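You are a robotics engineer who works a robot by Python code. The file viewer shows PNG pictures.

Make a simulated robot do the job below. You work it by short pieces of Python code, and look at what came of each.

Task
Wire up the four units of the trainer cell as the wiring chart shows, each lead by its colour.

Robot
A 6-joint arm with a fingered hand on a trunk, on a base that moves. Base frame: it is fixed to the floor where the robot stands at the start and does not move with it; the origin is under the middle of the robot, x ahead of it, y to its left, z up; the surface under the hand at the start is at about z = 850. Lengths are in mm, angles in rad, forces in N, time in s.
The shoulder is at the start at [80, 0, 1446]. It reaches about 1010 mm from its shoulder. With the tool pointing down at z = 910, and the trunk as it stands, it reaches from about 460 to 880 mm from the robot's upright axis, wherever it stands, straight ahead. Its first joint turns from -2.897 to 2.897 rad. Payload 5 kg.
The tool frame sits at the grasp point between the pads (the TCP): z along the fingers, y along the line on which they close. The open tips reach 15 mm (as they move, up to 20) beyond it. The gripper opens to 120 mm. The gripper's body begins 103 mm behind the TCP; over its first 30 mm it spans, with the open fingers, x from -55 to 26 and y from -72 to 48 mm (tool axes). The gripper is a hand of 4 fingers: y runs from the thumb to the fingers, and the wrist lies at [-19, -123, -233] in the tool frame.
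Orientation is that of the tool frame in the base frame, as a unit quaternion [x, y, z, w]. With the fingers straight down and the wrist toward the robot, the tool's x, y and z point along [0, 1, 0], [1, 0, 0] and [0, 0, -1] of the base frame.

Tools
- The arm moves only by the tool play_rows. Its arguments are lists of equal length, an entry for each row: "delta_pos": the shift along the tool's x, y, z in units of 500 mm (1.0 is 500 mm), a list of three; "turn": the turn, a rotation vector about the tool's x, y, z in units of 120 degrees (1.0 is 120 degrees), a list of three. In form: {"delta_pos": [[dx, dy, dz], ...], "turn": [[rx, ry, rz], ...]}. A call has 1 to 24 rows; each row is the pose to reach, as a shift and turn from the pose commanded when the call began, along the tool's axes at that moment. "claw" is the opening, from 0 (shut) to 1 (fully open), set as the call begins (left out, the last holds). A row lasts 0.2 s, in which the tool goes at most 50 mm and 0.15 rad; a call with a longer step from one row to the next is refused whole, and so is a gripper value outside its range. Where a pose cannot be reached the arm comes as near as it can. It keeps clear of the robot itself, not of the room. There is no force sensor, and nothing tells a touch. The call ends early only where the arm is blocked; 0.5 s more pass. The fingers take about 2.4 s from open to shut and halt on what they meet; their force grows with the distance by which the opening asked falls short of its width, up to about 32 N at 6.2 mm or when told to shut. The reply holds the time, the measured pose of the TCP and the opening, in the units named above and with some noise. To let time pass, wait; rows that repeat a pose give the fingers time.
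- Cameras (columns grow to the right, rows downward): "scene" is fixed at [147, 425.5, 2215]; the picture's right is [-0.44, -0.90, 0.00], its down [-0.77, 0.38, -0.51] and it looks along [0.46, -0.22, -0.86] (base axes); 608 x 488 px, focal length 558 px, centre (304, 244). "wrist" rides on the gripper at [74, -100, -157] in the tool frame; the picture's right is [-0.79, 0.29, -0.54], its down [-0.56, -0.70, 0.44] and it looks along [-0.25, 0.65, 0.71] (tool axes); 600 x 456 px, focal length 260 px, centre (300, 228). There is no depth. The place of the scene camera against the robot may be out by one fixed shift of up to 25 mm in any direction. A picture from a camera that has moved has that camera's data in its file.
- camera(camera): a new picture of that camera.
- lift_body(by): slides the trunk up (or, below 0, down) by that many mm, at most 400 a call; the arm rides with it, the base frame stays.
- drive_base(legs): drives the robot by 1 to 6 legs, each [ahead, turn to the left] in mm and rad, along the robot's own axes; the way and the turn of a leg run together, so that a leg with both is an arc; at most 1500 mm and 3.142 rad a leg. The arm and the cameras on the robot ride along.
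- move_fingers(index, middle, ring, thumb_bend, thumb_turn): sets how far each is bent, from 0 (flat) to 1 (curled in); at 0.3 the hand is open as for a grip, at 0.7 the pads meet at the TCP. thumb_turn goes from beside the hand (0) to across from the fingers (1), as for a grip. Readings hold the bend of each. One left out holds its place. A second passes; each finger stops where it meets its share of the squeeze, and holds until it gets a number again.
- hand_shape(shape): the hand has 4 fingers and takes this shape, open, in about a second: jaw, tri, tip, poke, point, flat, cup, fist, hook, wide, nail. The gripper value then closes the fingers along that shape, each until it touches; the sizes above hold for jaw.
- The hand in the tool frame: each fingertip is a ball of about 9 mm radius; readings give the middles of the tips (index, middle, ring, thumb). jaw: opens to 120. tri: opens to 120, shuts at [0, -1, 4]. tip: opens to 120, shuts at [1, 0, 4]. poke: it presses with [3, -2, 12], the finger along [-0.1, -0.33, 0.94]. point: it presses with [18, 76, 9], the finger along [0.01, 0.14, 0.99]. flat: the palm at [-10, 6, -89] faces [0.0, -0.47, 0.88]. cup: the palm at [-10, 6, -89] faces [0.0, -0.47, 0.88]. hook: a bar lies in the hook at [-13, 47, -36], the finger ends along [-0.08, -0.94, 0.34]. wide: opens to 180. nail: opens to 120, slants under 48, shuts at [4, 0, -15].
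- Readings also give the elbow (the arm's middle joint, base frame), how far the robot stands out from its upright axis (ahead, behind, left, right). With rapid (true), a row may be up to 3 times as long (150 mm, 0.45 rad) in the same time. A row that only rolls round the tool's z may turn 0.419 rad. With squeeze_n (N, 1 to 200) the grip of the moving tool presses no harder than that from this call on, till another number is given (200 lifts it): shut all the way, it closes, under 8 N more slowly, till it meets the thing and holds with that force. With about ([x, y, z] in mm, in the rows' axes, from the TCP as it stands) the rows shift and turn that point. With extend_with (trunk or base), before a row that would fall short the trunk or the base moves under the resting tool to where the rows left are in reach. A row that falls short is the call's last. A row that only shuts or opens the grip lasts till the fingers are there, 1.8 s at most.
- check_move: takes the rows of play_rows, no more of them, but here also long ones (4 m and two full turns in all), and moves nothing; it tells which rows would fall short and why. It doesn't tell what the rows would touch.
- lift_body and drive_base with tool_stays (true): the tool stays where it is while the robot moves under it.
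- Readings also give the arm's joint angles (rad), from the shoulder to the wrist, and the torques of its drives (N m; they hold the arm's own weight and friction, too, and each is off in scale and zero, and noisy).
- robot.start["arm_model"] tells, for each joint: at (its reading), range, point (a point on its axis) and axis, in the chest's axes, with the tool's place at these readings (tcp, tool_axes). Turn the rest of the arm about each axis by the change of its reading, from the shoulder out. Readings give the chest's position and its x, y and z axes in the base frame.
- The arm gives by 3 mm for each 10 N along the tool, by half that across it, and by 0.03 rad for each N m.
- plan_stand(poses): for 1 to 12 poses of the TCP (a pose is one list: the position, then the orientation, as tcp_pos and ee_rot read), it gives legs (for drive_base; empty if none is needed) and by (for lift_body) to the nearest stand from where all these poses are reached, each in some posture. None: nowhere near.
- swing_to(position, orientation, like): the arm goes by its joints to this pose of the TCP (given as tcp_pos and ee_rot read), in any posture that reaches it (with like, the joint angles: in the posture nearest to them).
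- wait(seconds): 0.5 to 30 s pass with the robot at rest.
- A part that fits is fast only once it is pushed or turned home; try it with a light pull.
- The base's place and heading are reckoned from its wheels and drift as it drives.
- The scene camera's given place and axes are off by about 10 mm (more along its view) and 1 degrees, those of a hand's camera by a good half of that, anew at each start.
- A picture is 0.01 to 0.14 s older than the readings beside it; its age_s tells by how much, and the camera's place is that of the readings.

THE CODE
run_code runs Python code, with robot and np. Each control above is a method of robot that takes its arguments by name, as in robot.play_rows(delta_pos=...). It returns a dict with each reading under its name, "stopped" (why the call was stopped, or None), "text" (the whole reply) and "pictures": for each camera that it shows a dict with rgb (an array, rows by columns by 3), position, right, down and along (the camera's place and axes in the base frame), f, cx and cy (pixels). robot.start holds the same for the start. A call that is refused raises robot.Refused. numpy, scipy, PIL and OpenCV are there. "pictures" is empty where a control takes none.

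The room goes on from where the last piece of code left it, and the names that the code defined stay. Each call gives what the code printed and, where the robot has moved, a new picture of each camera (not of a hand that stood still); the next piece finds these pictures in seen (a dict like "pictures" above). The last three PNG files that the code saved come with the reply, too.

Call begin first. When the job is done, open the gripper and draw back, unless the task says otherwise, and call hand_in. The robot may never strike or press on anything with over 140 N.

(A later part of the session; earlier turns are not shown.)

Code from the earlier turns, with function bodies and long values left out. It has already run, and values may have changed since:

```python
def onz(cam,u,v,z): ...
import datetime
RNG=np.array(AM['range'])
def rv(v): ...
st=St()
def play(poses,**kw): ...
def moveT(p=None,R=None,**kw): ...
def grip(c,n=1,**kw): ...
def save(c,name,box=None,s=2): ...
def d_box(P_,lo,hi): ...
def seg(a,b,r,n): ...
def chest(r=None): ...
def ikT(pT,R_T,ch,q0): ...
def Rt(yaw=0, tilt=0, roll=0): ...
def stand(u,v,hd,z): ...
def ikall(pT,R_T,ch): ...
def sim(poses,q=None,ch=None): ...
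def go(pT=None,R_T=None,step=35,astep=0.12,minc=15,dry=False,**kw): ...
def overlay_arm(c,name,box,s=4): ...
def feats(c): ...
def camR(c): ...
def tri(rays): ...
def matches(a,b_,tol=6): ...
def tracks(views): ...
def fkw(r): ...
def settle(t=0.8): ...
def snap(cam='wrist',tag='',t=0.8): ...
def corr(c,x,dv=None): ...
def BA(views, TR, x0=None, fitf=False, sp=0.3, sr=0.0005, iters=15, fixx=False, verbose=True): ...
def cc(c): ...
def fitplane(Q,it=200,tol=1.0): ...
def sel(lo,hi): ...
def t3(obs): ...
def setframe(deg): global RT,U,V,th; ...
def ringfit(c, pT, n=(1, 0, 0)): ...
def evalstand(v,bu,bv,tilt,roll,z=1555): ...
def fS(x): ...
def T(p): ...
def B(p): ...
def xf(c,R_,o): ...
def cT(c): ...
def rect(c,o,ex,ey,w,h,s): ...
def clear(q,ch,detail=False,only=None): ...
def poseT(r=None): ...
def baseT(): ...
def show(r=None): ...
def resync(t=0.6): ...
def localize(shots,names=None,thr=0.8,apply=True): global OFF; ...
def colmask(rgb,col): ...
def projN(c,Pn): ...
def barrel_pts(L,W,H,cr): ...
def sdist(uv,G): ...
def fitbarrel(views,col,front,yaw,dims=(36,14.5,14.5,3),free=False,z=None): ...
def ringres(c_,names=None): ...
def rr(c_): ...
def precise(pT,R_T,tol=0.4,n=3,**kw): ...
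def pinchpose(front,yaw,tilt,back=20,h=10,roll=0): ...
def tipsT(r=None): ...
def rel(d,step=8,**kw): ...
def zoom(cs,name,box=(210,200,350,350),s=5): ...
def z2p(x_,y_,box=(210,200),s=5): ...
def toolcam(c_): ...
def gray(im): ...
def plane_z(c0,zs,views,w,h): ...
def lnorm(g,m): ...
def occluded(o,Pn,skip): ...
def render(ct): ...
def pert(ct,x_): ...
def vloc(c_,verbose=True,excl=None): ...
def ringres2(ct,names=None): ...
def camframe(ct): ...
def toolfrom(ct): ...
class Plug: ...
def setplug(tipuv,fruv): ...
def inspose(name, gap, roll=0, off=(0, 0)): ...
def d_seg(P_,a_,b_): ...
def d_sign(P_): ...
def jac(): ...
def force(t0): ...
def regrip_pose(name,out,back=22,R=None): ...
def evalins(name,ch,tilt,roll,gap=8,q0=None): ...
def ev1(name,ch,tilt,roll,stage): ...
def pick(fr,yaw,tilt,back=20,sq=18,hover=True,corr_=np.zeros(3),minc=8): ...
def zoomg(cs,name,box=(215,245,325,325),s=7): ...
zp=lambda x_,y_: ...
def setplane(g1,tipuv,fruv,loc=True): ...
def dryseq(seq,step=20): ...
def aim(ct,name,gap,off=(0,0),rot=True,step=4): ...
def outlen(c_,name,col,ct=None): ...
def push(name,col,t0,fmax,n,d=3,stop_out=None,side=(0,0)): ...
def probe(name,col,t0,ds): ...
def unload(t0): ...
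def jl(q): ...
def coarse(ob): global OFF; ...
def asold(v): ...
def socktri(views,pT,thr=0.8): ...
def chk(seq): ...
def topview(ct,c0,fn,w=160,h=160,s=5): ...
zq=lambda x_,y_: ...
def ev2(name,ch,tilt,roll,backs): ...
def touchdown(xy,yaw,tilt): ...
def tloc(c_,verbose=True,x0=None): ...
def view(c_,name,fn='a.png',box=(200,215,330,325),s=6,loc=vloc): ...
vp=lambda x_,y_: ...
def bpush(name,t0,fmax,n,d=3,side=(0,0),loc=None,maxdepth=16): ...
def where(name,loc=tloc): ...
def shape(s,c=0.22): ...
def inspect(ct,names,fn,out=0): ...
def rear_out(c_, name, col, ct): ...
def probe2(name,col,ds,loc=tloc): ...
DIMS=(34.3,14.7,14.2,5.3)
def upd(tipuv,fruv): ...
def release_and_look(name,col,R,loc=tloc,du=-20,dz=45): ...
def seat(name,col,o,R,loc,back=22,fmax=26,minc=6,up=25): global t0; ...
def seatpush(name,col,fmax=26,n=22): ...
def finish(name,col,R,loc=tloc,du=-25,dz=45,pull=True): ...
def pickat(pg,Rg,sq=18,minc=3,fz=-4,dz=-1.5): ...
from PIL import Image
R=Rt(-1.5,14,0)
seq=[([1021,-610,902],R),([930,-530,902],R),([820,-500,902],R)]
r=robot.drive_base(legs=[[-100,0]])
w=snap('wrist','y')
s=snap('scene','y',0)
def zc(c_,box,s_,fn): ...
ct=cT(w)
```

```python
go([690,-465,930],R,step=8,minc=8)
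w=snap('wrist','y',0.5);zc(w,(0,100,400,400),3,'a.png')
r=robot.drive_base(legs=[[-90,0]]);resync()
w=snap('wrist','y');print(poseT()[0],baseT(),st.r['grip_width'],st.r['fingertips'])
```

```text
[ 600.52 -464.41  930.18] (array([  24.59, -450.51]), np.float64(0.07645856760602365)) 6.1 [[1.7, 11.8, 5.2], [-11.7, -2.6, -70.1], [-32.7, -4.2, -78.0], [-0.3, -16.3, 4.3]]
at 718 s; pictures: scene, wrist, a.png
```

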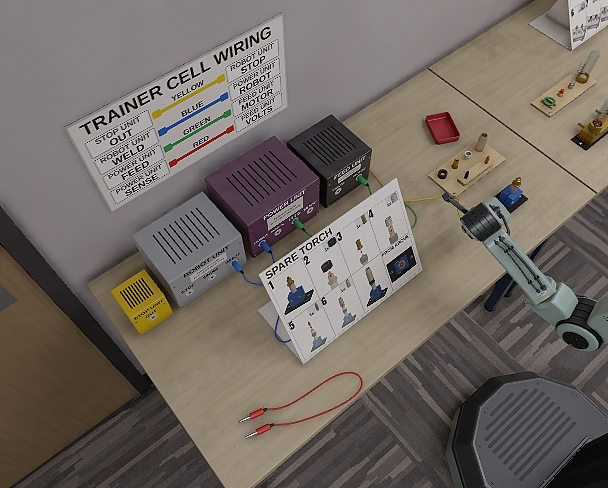

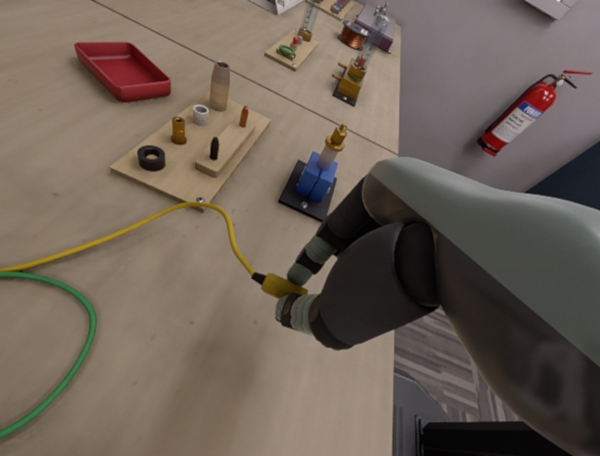

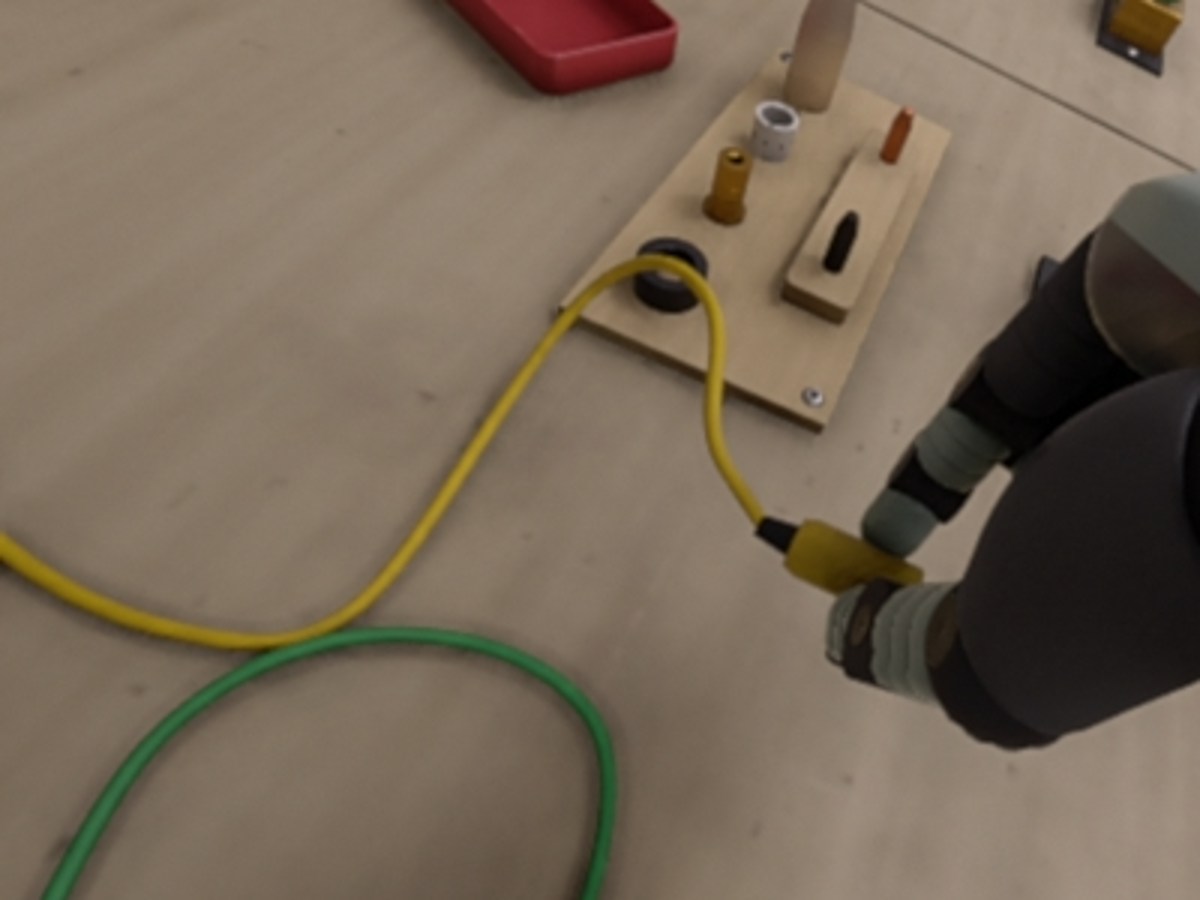

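```python
go([600,-465,880],R,step=10,minc=3);precise(np.array([600,-465,868.]),R,step=4,tol=1,n=1,minc=2)
rel([0,0,-4],step=2);settle(0.5);print(poseT()[0])
grip(0.22,2,squeeze_n=15);resync()
go(poseT()[0]+[0,0,80],R,step=10,minc=2)
w=snap('wrist','y');ct=cT(w);tv=topview(ct,[620,-465],'a.png')
r=robot.hand_shape(shape='nail');print(r['grip_width'],r['fingertips'],r['bend'])
for c_ in (0.4,0.3,0.22,0.12,0.0,0.22):
    r=grip(c_,2);print(c_,r['grip_width'],r['fingertips'],r['bend'])
    if c_ in(0.0,0.22): globals()['n%d'%int(c_*100)]=snap('wrist','n',0)
zoomg([n0,n22],'b.png')
```

```text
[ 599.83 -466.21  865.98]
NOT MOVED (31, 'thumb2', 'table') 2.3 0.02 [-0.24  0.24  0.    1.95 -0.77 -2.01  1.52]
Traceback (most recent call last):
  File "code113", line 4, in <module>
    go(poseT()[0]+[0,0,80],R,step=10,minc=2)
    ~~^^^^^^^^^^^^^^^^^^^^^^^^^^^^^^^^^^^^^^
  File "code6", line 16, in go
    if not dry: raise RuntimeError('unsafe')
                ^^^^^^^^^^^^^^^^^^^^^^^^^^^^
RuntimeError: unsafe
at 727 s; pictures: scene, wrist
```

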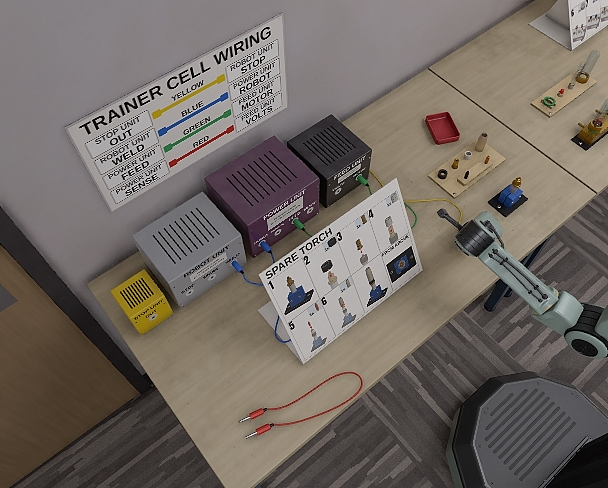

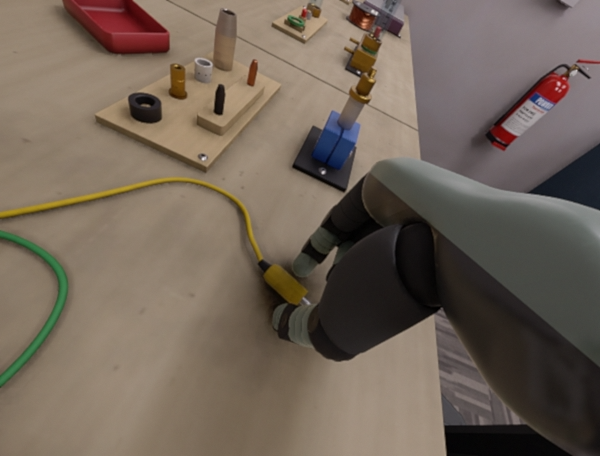

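```python
r=robot.lift_body(by=110);resync();print(poseT()[0],st.r['chest position'])
w=snap('wrist','y');ct=cT(w);tv=topview(ct,[620,-465],'a.png')
r=robot.hand_shape(shape='nail');print(r['grip_width'],r['fingertips'],r['bend'])
for c_ in (0.4,0.3,0.22,0.12,0.0,0.22):
    r=grip(c_,2);print(c_,r['grip_width'],r['fingertips'],r['bend'])
    if c_ in(0.0,0.22): globals()['n%d'%int(c_*100)]=snap('wrist','n',0)
zoomg([n0,n22],'b.png',(255,215,375,355),6)
print(RNG)
```

```text
[ 598.7  -465.76  974.58] [104.0, -434.4, 1494.3]
106.9 [[-0.1, 68.0, 3.3], [-10.7, -4.4, -56.4], [-32.5, -7.2, -65.6], [-0.1, -68.1, 2.0]] [0.32, 0.93, 0.95, 0.34, 0.98]
0.4 48.6 [[2.2, 33.0, -15.0], [-10.7, -4.4, -56.4], [-32.5, -7.2, -65.6], [2.7, -33.6, -17.4]] [0.63, 0.93, 0.95, 0.43, 1.0]
0.3 35.5 [[3.5, 27.2, -14.6], [-11.6, -3.7, -55.9], [-32.7, -7.4, -65.2], [2.7, -27.6, -16.8]] [0.7, 0.93, 0.95, 0.48, 1.0]
0.22 25.9 [[4.1, 21.8, -14.7], [-12.2, -4.5, -56.0], [-33.4, -8.2, -65.5], [3.4, -22.7, -16.6]] [0.71, 0.93, 0.95, 0.48, 1.0]
0.12 14.2 [[4.8, 15.5, -15.8], [-11.3, -4.0, -56.3], [-33.4, -8.2, -65.5], [2.4, -16.9, -17.6]] [0.74, 0.93, 0.95, 0.48, 1.0]
0.0 0.0 [[8.8, 5.4, -14.7], [-11.7, -3.8, -60.9], [-32.9, -8.0, -69.9], [3.0, -7.8, -16.8]] [0.76, 0.96, 0.98, 0.54, 1.0]
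0.22 25.4 [[3.8, 23.1, -14.1], [-11.8, -4.1, -55.8], [-33.5, -8.1, -65.5], [3.3, -22.6, -15.6]] [0.71, 0.93, 0.95, 0.48, 1.0]
[[-2.86  2.86]
 [-1.15  2.16]
 [ 0.    0.  ]
 [ 0.03  2.57]
 [-2.86  2.86]
 [-2.01  2.01]
 [-3.    3.  ]]
at 739 s; pictures: scene, wrist, a.png, b.png
```

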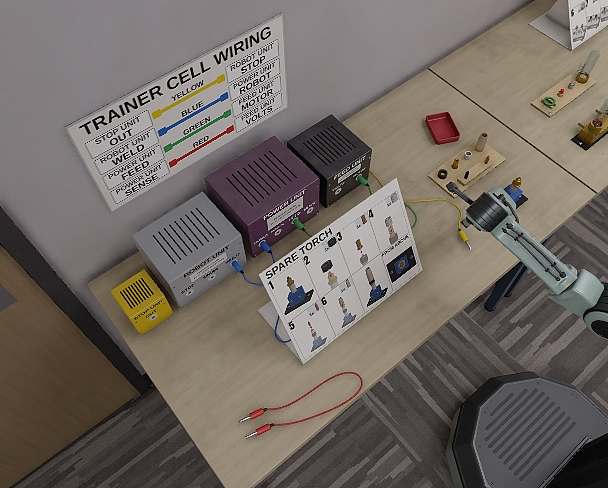

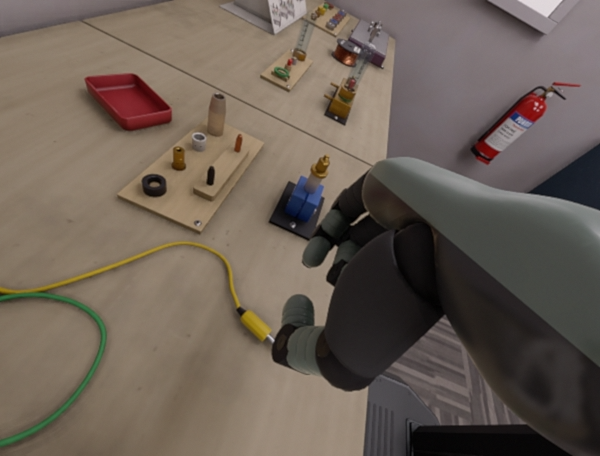

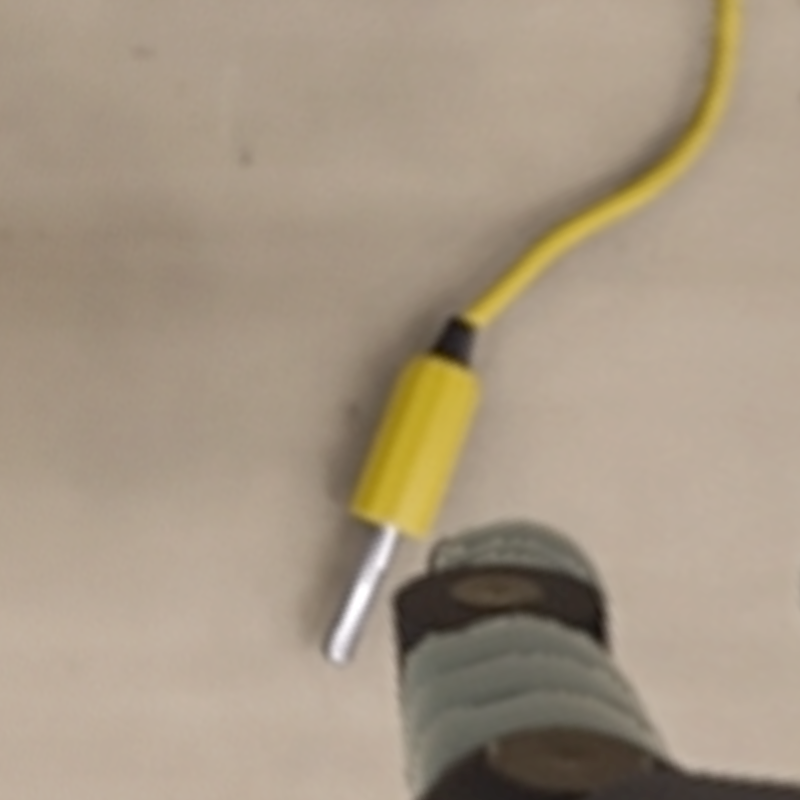

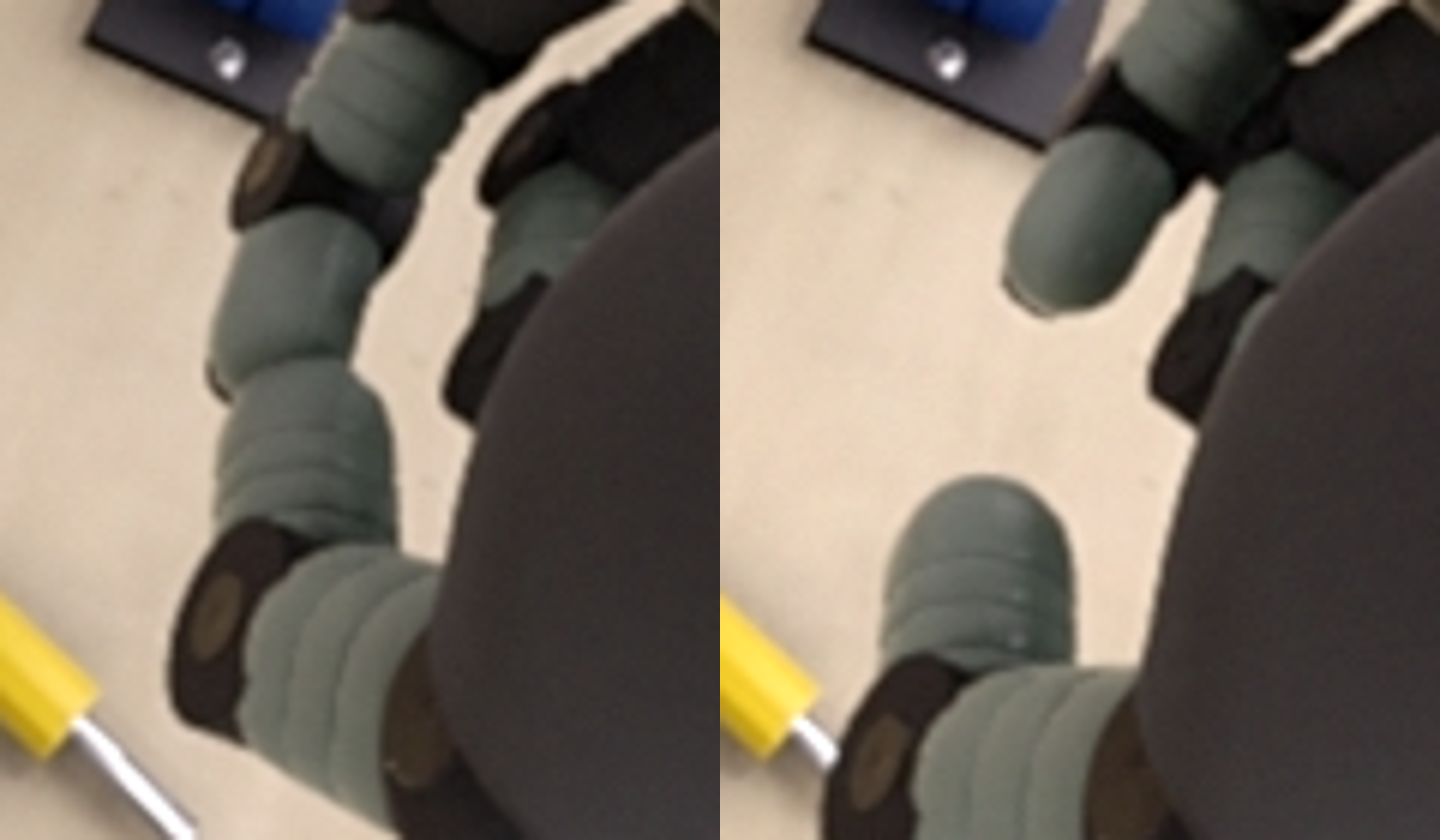

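```python
fr,yaw,_=fitbarrel([ct],'yellow',[595,-463,856.3],161,dims=DIMS,z=856.3);print(fr,yaw)
NPIN=np.array([3.6,0,-15.5])
def nailpose(front,yaw,back=17,h=9,tilt=0,roll=0):
    R=Rt(yaw,tilt,roll);d=rv([0,0,np.radians(yaw)])@[1,0,0]
    return np.r_[np.array(front[:2])-d[:2]*back,850+h]-R@NPIN,R
pg,Rg=nailpose(fr,yaw)
seq=[([600,-465,975],Rt(80,5,0)),(pg+[0,0,90],Rg),(pg+[0,0,40],Rg),(pg,Rg)]
dryseq(seq);chk(seq)
```

```text
[ 594.89 -462.57  856.3 ] 159.06691464885785
[ 600 -465  975] (100, 'fing', 'torch') 0.0 0.12 [ 0.1   0.02  0.    2.02  0.02 -1.39  0.11]
[ 614. -470.  934.] (84, 'thumb', 'torch') 0.0 0.12 [ 0.29  0.32  0.    1.5   0.65 -1.73 -1.36]
[ 614. -470.  884.] (40, 'fing', 'table') 0.0 0.05 [ 0.29  0.31  0.    1.37  0.64 -1.61 -1.45]
[ 614. -470.  844.] (0, 'fing', 'table') 0.0 0.07 [ 0.29  0.32  0.    1.24  0.64 -1.52 -1.52]
every row is in reach
fingertips at the last pose, as now bent (base frame): [[683.0, -310.0, 858.0], [694.0, -339.0, 900.0], [715.0, -346.0, 909.0], [677.0, -355.0, 860.0]]
at 739 s; pictures: scene, wrist
```

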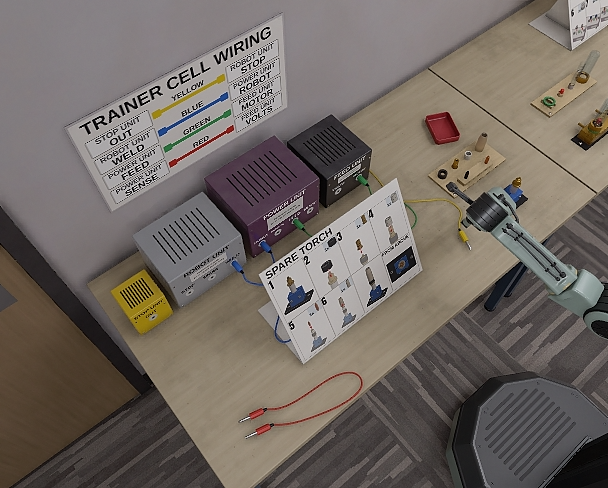

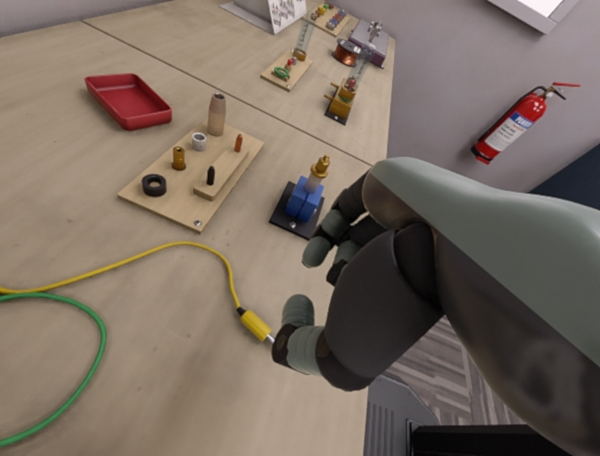

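```python
go(*seq[0]);a=snap('wrist','look');Image.fromarray(a['rgb']).resize((1200,912)).save('b.png')
go(*seq[1]);precise(pg+[0,0,35],Rg,step=15,tol=1,n=1,minc=5);w=snap('wrist','y');ct=cT(w)
f2,y2,_=fitbarrel([ct],'yellow',fr,yaw,dims=DIMS,z=856.3);print(f2,y2);tv=topview(ct,[620,-465],'a.png')
```

```text
[ 583.05 -457.86  856.3 ] 158.78332646946384
at 748 s; pictures: scene, wrist, b.png, a.png
```

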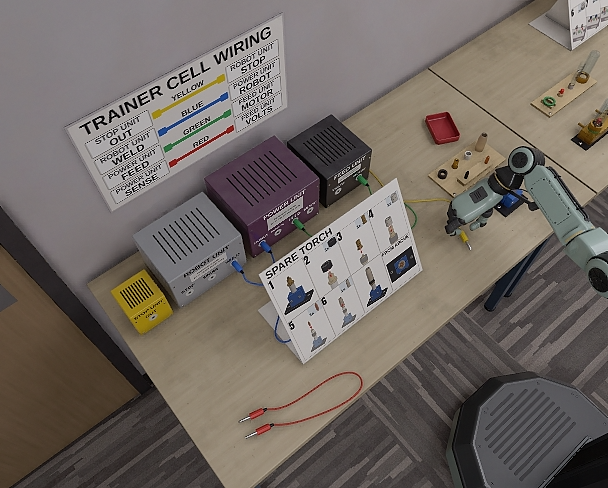

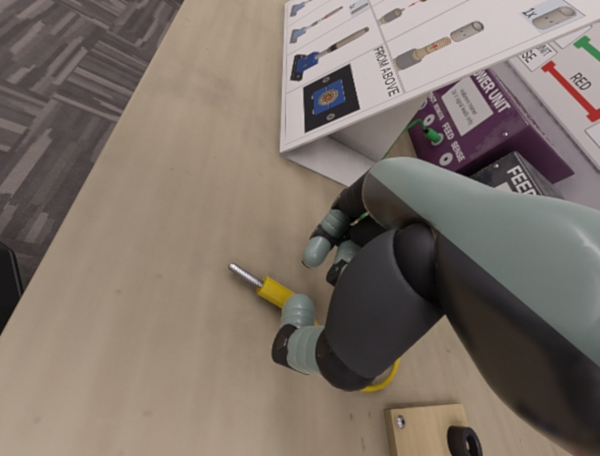

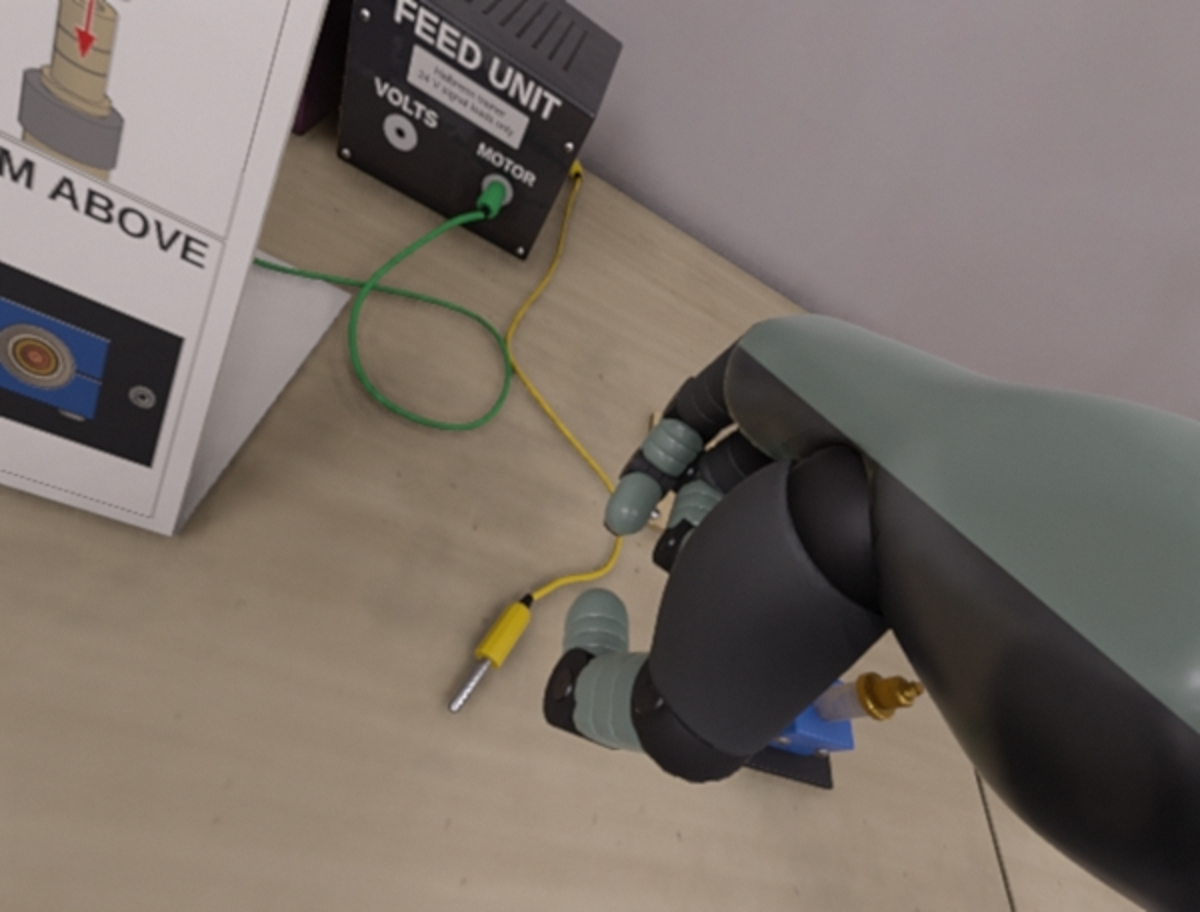

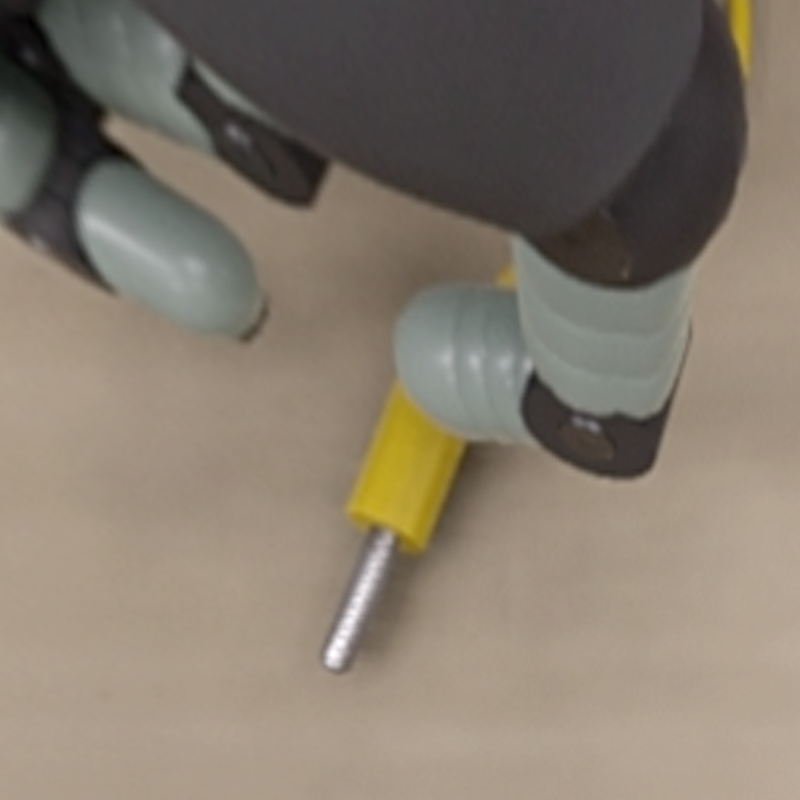

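```python
def nailpick(pg,Rg,sq=5,fz=-2.5):
    precise(pg+[0,0,13],Rg,step=10,tol=0.8,n=2,minc=-3)
    rel([0,0,-6],step=3);settle(0.5);t0=np.array(st.r['joint torques']);f0=np.array(st.r['fingertips'])[[0,3]]
    for k in range(8):
        rel([0,0,-1.5]);settle(0.5);d=poseT()[0]-pg;F=force(t0);print(d,F,(np.array(st.r['fingertips'])[[0,3]]-f0).ravel())
        if F[2]<fz or d[2]<-1.5: break
    g0=snap('wrist','g0',0)
    grip(0.0,3,squeeze_n=sq);g1=snap('wrist','g1');print(st.r['grip_width'],st.r['fingertips'],force(t0))
    rel([0,0,24],step=8);g2=snap('wrist','g2',1.0);print(st.r['grip_width'],st.r['fingertips'])
    return g0,g1,g2
pg,Rg=nailpose([594.3,-462.3],159,back=18)
g0,g1,g2=nailpick(pg,Rg);zoomg([g0,g1,g2],'a.png',(225,225,345,345),5)
```

```text
[-1.34  0.98  4.08] [-0.62 -0.35  0.47] [0. 0. 0. 0. 0. 0.]
[-0.21  0.02  2.78] [-0.91 -0.5  -0.23] [0. 0. 0. 0. 0. 0.]
[-0.12 -0.    2.08] [-0.9  -0.47  0.35] [0. 0. 0. 0. 0. 0.]
[ 0.4  -0.93  0.28] [-0.81 -0.78 -2.53] [-0.1 -0.8 -0.7  0.   0.   0. ]
11.0 [[4.7, 13.0, -15.0], [-11.6, -3.7, -67.2], [-32.6, -6.4, -76.1], [2.6, -17.1, -16.9]] [ 0.78  0.31 -1.79]
10.4 [[4.7, 13.0, -15.0], [-11.6, -3.7, -67.2], [-32.6, -6.4, -76.1], [1.0, -16.6, -17.5]]
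at 762 s; pictures: scene, wrist, a.png
```

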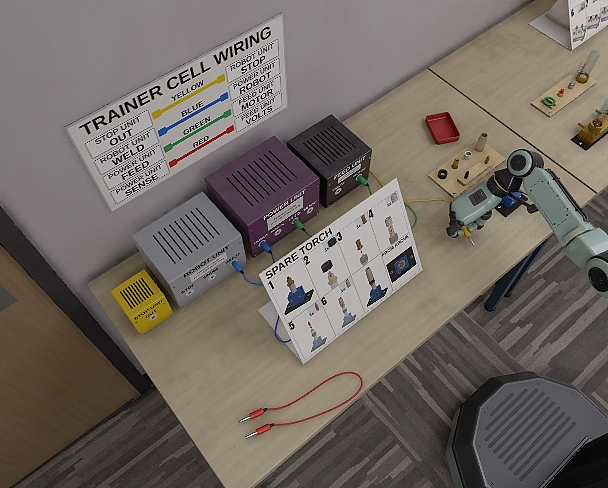

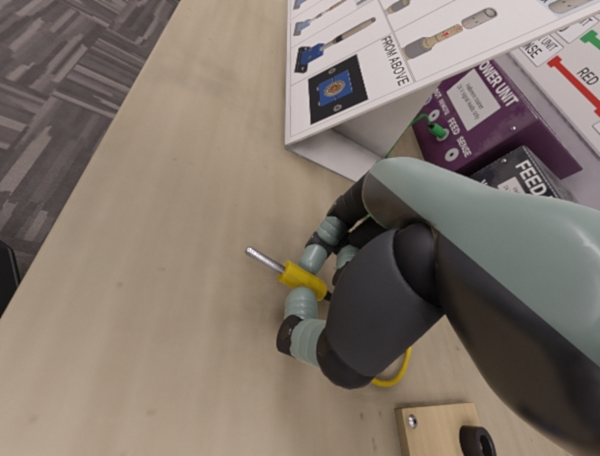

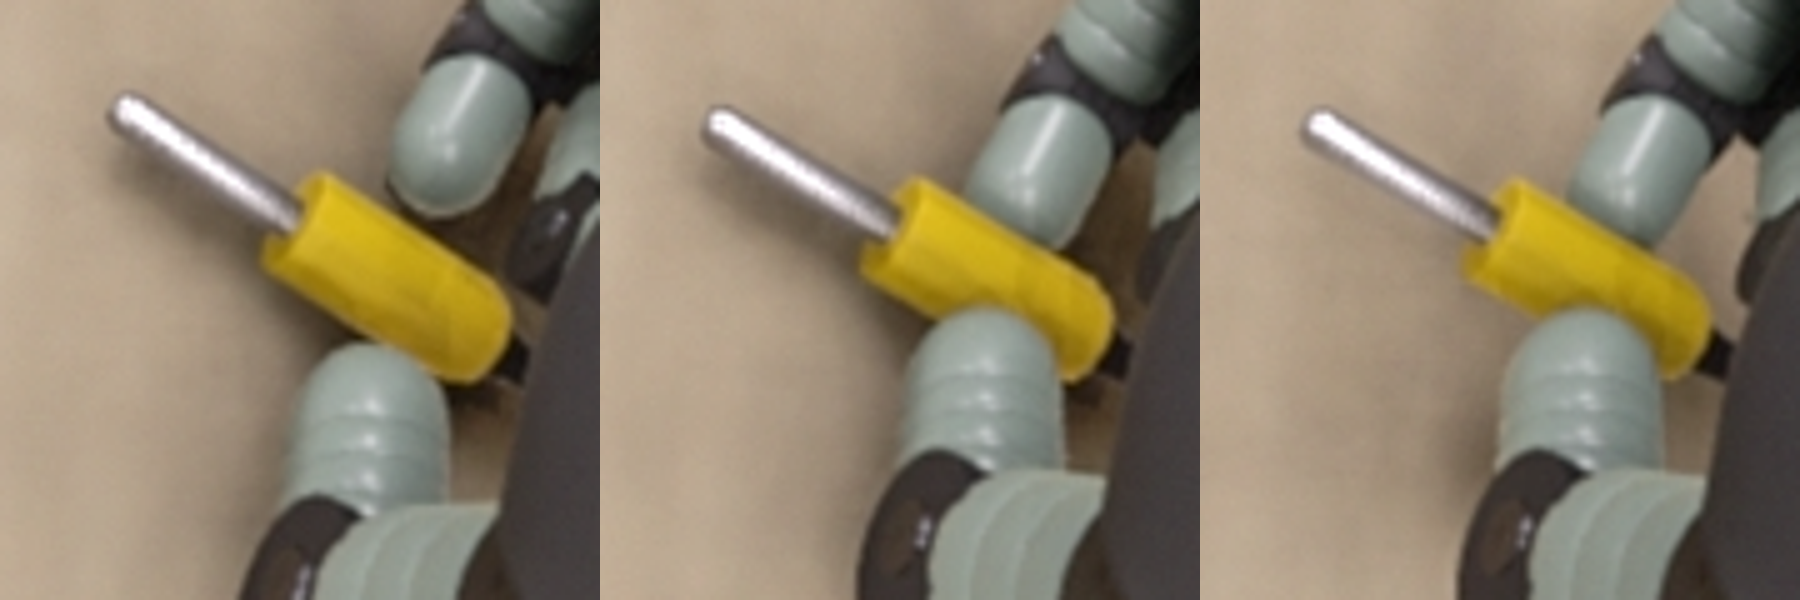

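```python
print(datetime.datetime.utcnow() if hasattr(datetime,'datetime') else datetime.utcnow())
grip(0.0,3,squeeze_n=10);g3=snap('wrist','g3');print(st.r['grip_width'],st.r['fingertips']);zoomg([g2,g3],'a.png',(225,225,345,345),5)
cta=cT(a)
for px in [(176,165),(195,200),(230,214),(255,180),(235,158),(180,143),(87,268),(175,148),(288,86)]: print(px,onz(cta,*px,852))
for rl in(0,-12):
    dryseq([([610,-490,950],Rt(130,0,0)),([610,-490,1050],Rt(100,0,rl)),([610,-490,1200],Rt(100,0,rl)),([610,-490,1300],Rt(100,0,rl))])
```

```text
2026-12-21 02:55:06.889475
8.6 [[5.0, 12.5, -15.0], [-11.3, -2.5, -68.6], [-33.0, -5.5, -78.1], [3.2, -16.9, -17.2]]
(176, 165) [ 771.49 -317.07  852.  ]
(195, 200) [ 731.05 -357.95  852.  ]
(230, 214) [ 732.61 -404.24  852.  ]
(255, 180) [ 811.23 -419.72  852.  ]
(235, 158) [ 835.44 -379.87  852.  ]
(180, 143) [ 811.98 -305.49  852.  ]
(87, 268) [ 610.61 -304.15  852.  ]
(175, 148) [ 798.93 -304.13  852.  ]
(288, 86) [1135.5  -417.24  852.  ]
[ 610 -490  950] (37, 'thumb2', 'table') 0.0 0.09 [ 0.32  0.18  0.    1.74  0.54 -1.55 -0.92]
[ 610 -490 1050] (96, 'thumb2', 'torch') 0.0 0.11 [ 0.22  0.17  0.    2.08  0.23 -1.64 -0.3 ]
[ 610 -490 1200] (167, 'thumb2', 'torch') 12.9 0.05 [ 0.22  0.42  0.    2.24  0.27 -2.01 -0.2 ]
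[ 610 -490 1300] (230, 'fing', 'sign') 70.5 0.03 [ 0.25  0.53  0.    2.27  0.35 -2.01 -0.14]
[ 610 -490  950] (37, 'thumb2', 'table') 0.0 0.09 [ 0.32  0.18  0.    1.74  0.54 -1.55 -0.92]
[ 610 -490 1050] (96, 'thumb2', 'torch') 0.0 0.1 [ 0.27  0.04  0.    2.15  0.33 -1.39 -0.36]
[ 610 -490 1200] (161, 'thumb2', 'torch') 0.0 0.06 [ 0.27  0.31  0.    2.35  0.34 -1.84 -0.2 ]
[ 610 -490 1300] (245, 'fing', 'sign') 23.7 0.06 [ 0.28  0.51  0.    2.39  0.4  -2.01 -0.11]
at 763 s; pictures: scene, wrist, a.png
```

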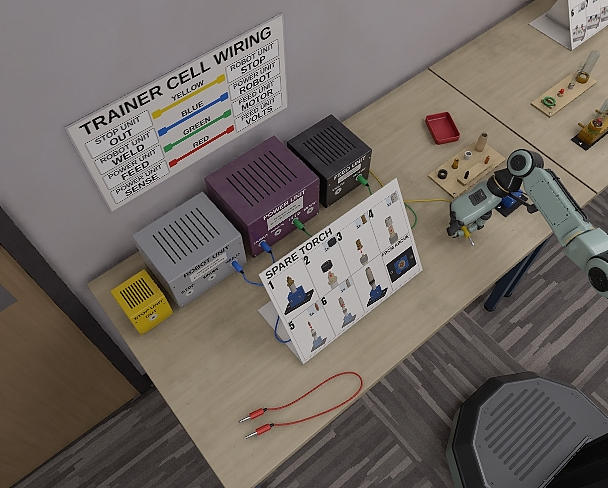

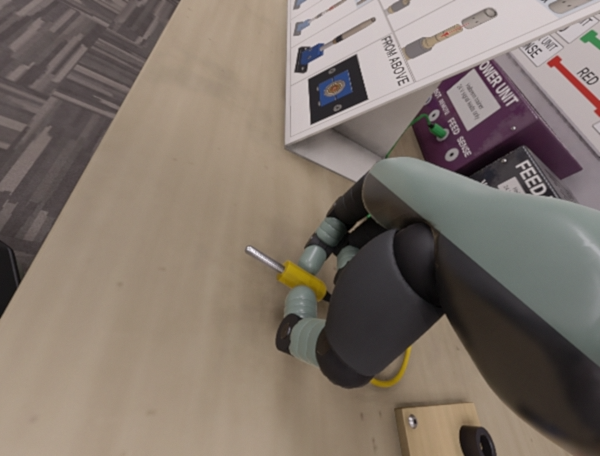

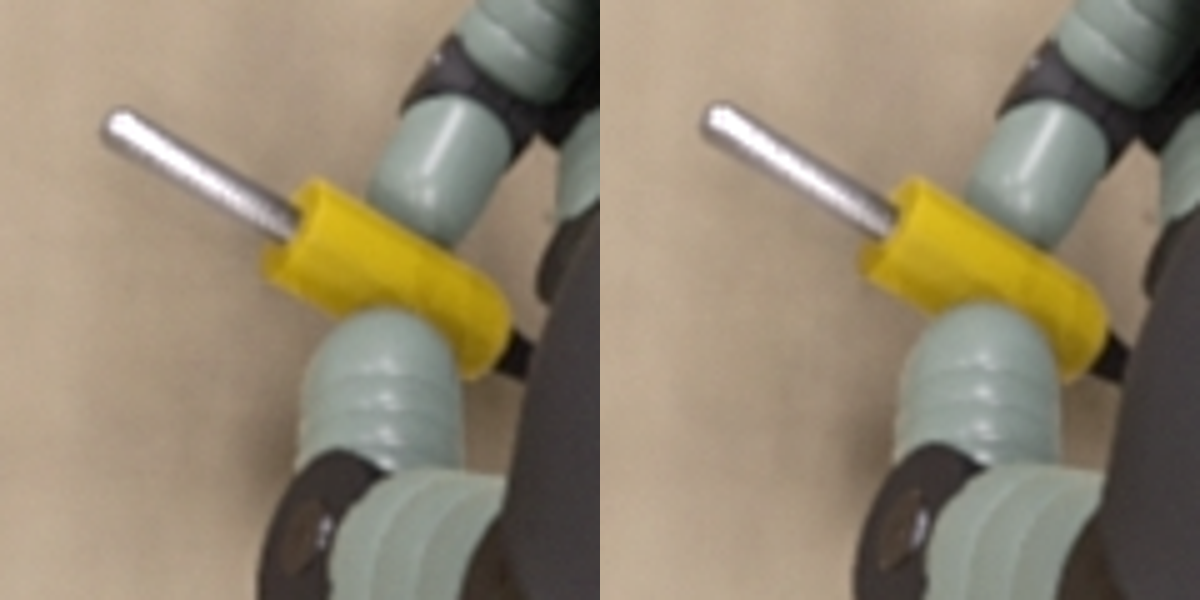

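```python
go([605,-490,900],Rt(135,0,0),step=10,astep=0.07,minc=5)
go([600,-490,960],Rt(105,0,-6),step=10,astep=0.07);a1=snap('wrist','l',0.5);print(st.r['grip_width'],st.r['fingertips'])
go([600,-490,1030],Rt(100,0,-12),step=10,astep=0.07);a2=snap('wrist','l',0.5);print(st.r['grip_width'],st.r['fingertips'])
zoomg([g3,a1,a2],'a.png',(225,225,345,345),5);Image.fromarray(np.hstack([a1['rgb'],a2['rgb']])).resize((1800,684)).save('b.png')
```

```text
8.6 [[5.0, 12.5, -15.0], [-11.3, -2.5, -68.6], [-33.0, -5.5, -78.1], [3.2, -16.9, -17.2]]
8.5 [[5.0, 12.5, -15.0], [-10.4, -2.3, -69.1], [-33.0, -5.5, -78.1], [3.2, -16.9, -17.2]]
at 770 s; pictures: scene, wrist, a.png, b.png
```

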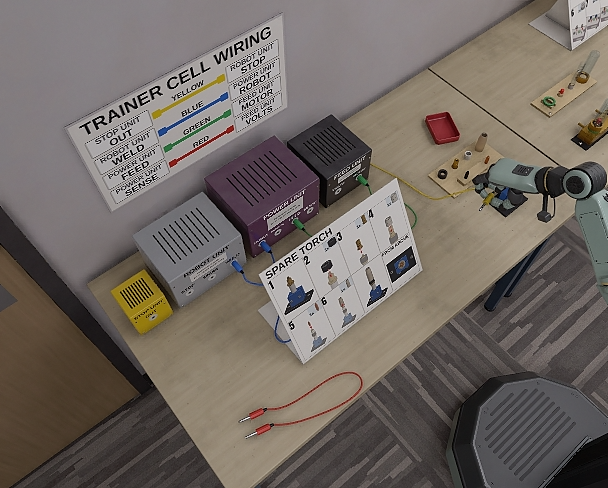

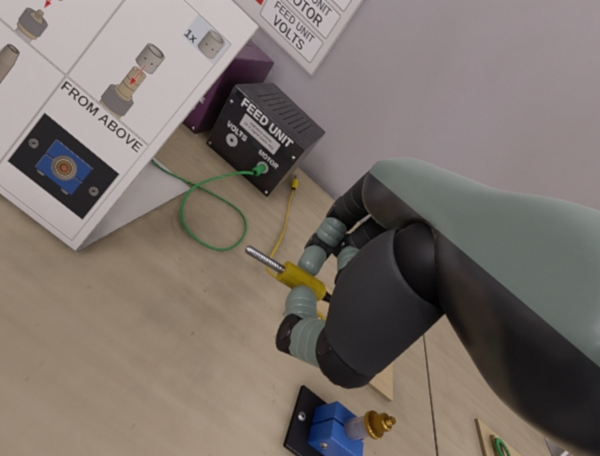

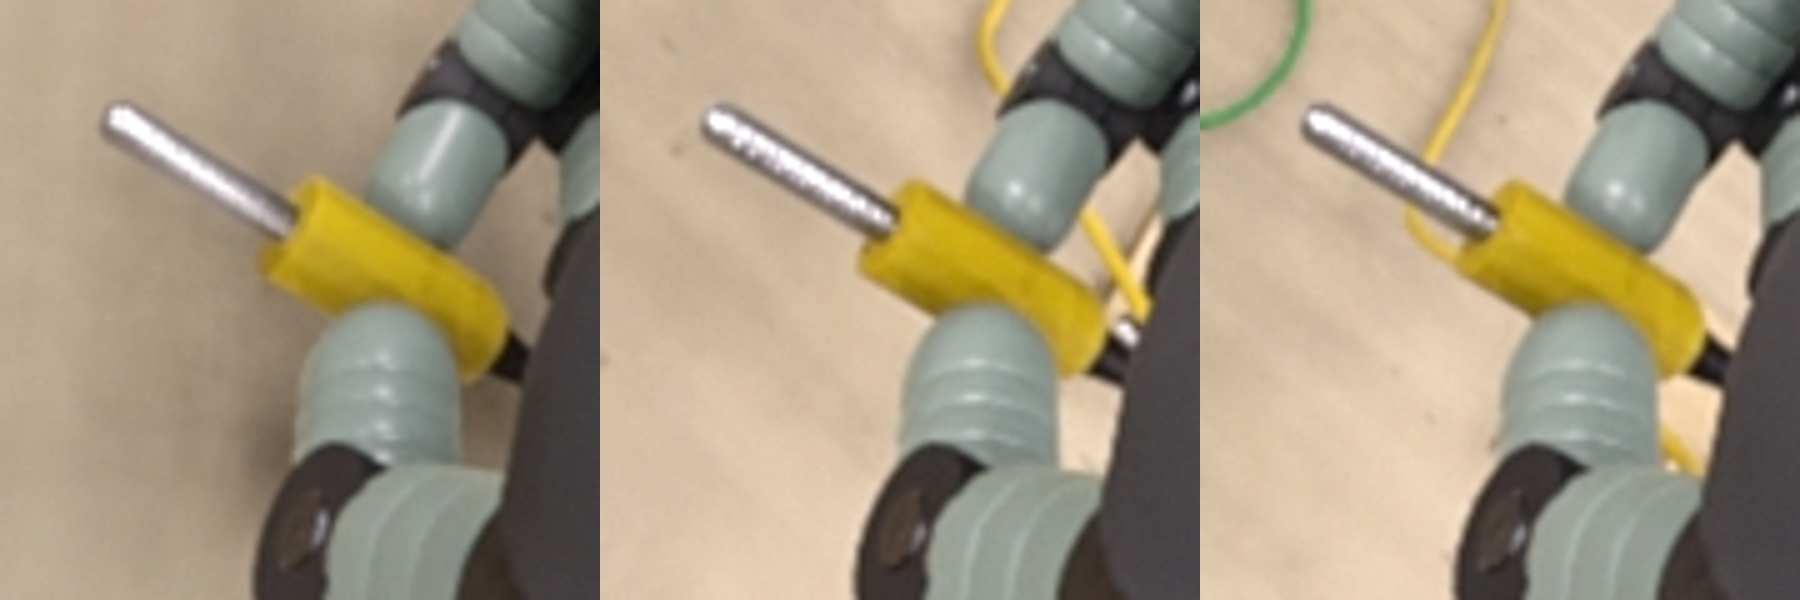

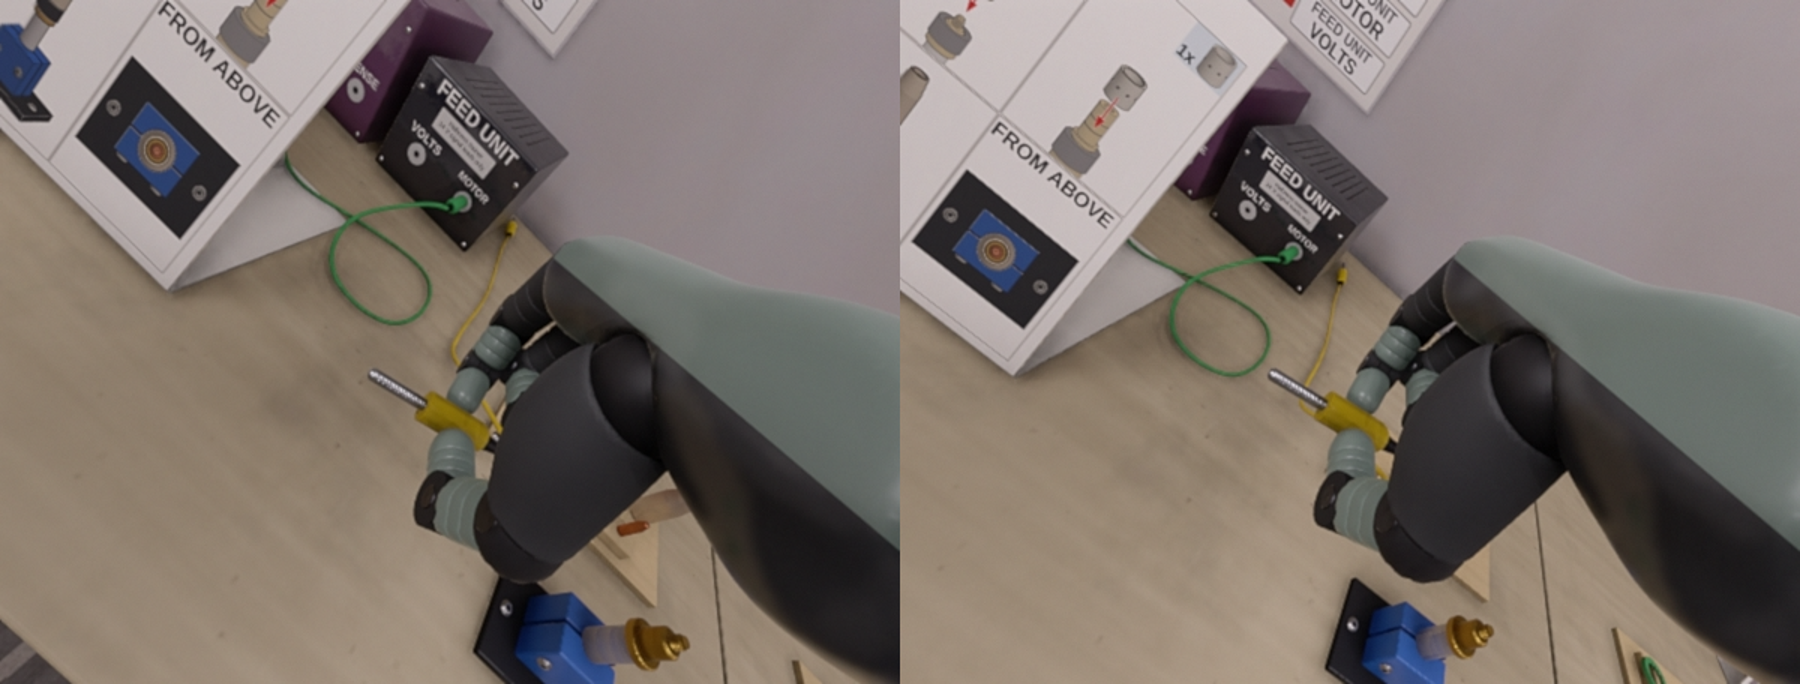

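```python
go([600,-465,1140],Rt(100,0,-15),step=12,astep=0.07);a1=snap('wrist','l',0.5);print(st.r['grip_width'],st.r['fingertips'])
robot.lift_body(by=60);resync()
go([600,-465,1260],Rt(100,0,-15),step=12,astep=0.07);a2=snap('wrist','l',0.5);print(st.r['grip_width'],st.r['fingertips'],st.r['joint angles'])
zoomg([g3,a1,a2],'a.png',(225,225,345,345),5);Image.fromarray(np.hstack([a1['rgb'],a2['rgb']])).resize((1800,684)).save('b.png')
```

```text
8.5 [[5.0, 12.5, -15.0], [-10.4, -2.3, -69.1], [-33.0, -5.5, -78.1], [3.2, -16.9, -17.2]]
9.5 [[5.5, 11.9, -14.9], [-10.4, -2.3, -69.1], [-33.0, -5.5, -78.1], [2.5, -18.5, -16.1]] [0.211, 0.253, 0.0, 2.412, 0.305, -1.789, -0.173]
at 777 s; pictures: scene, wrist, a.png, b.png
```

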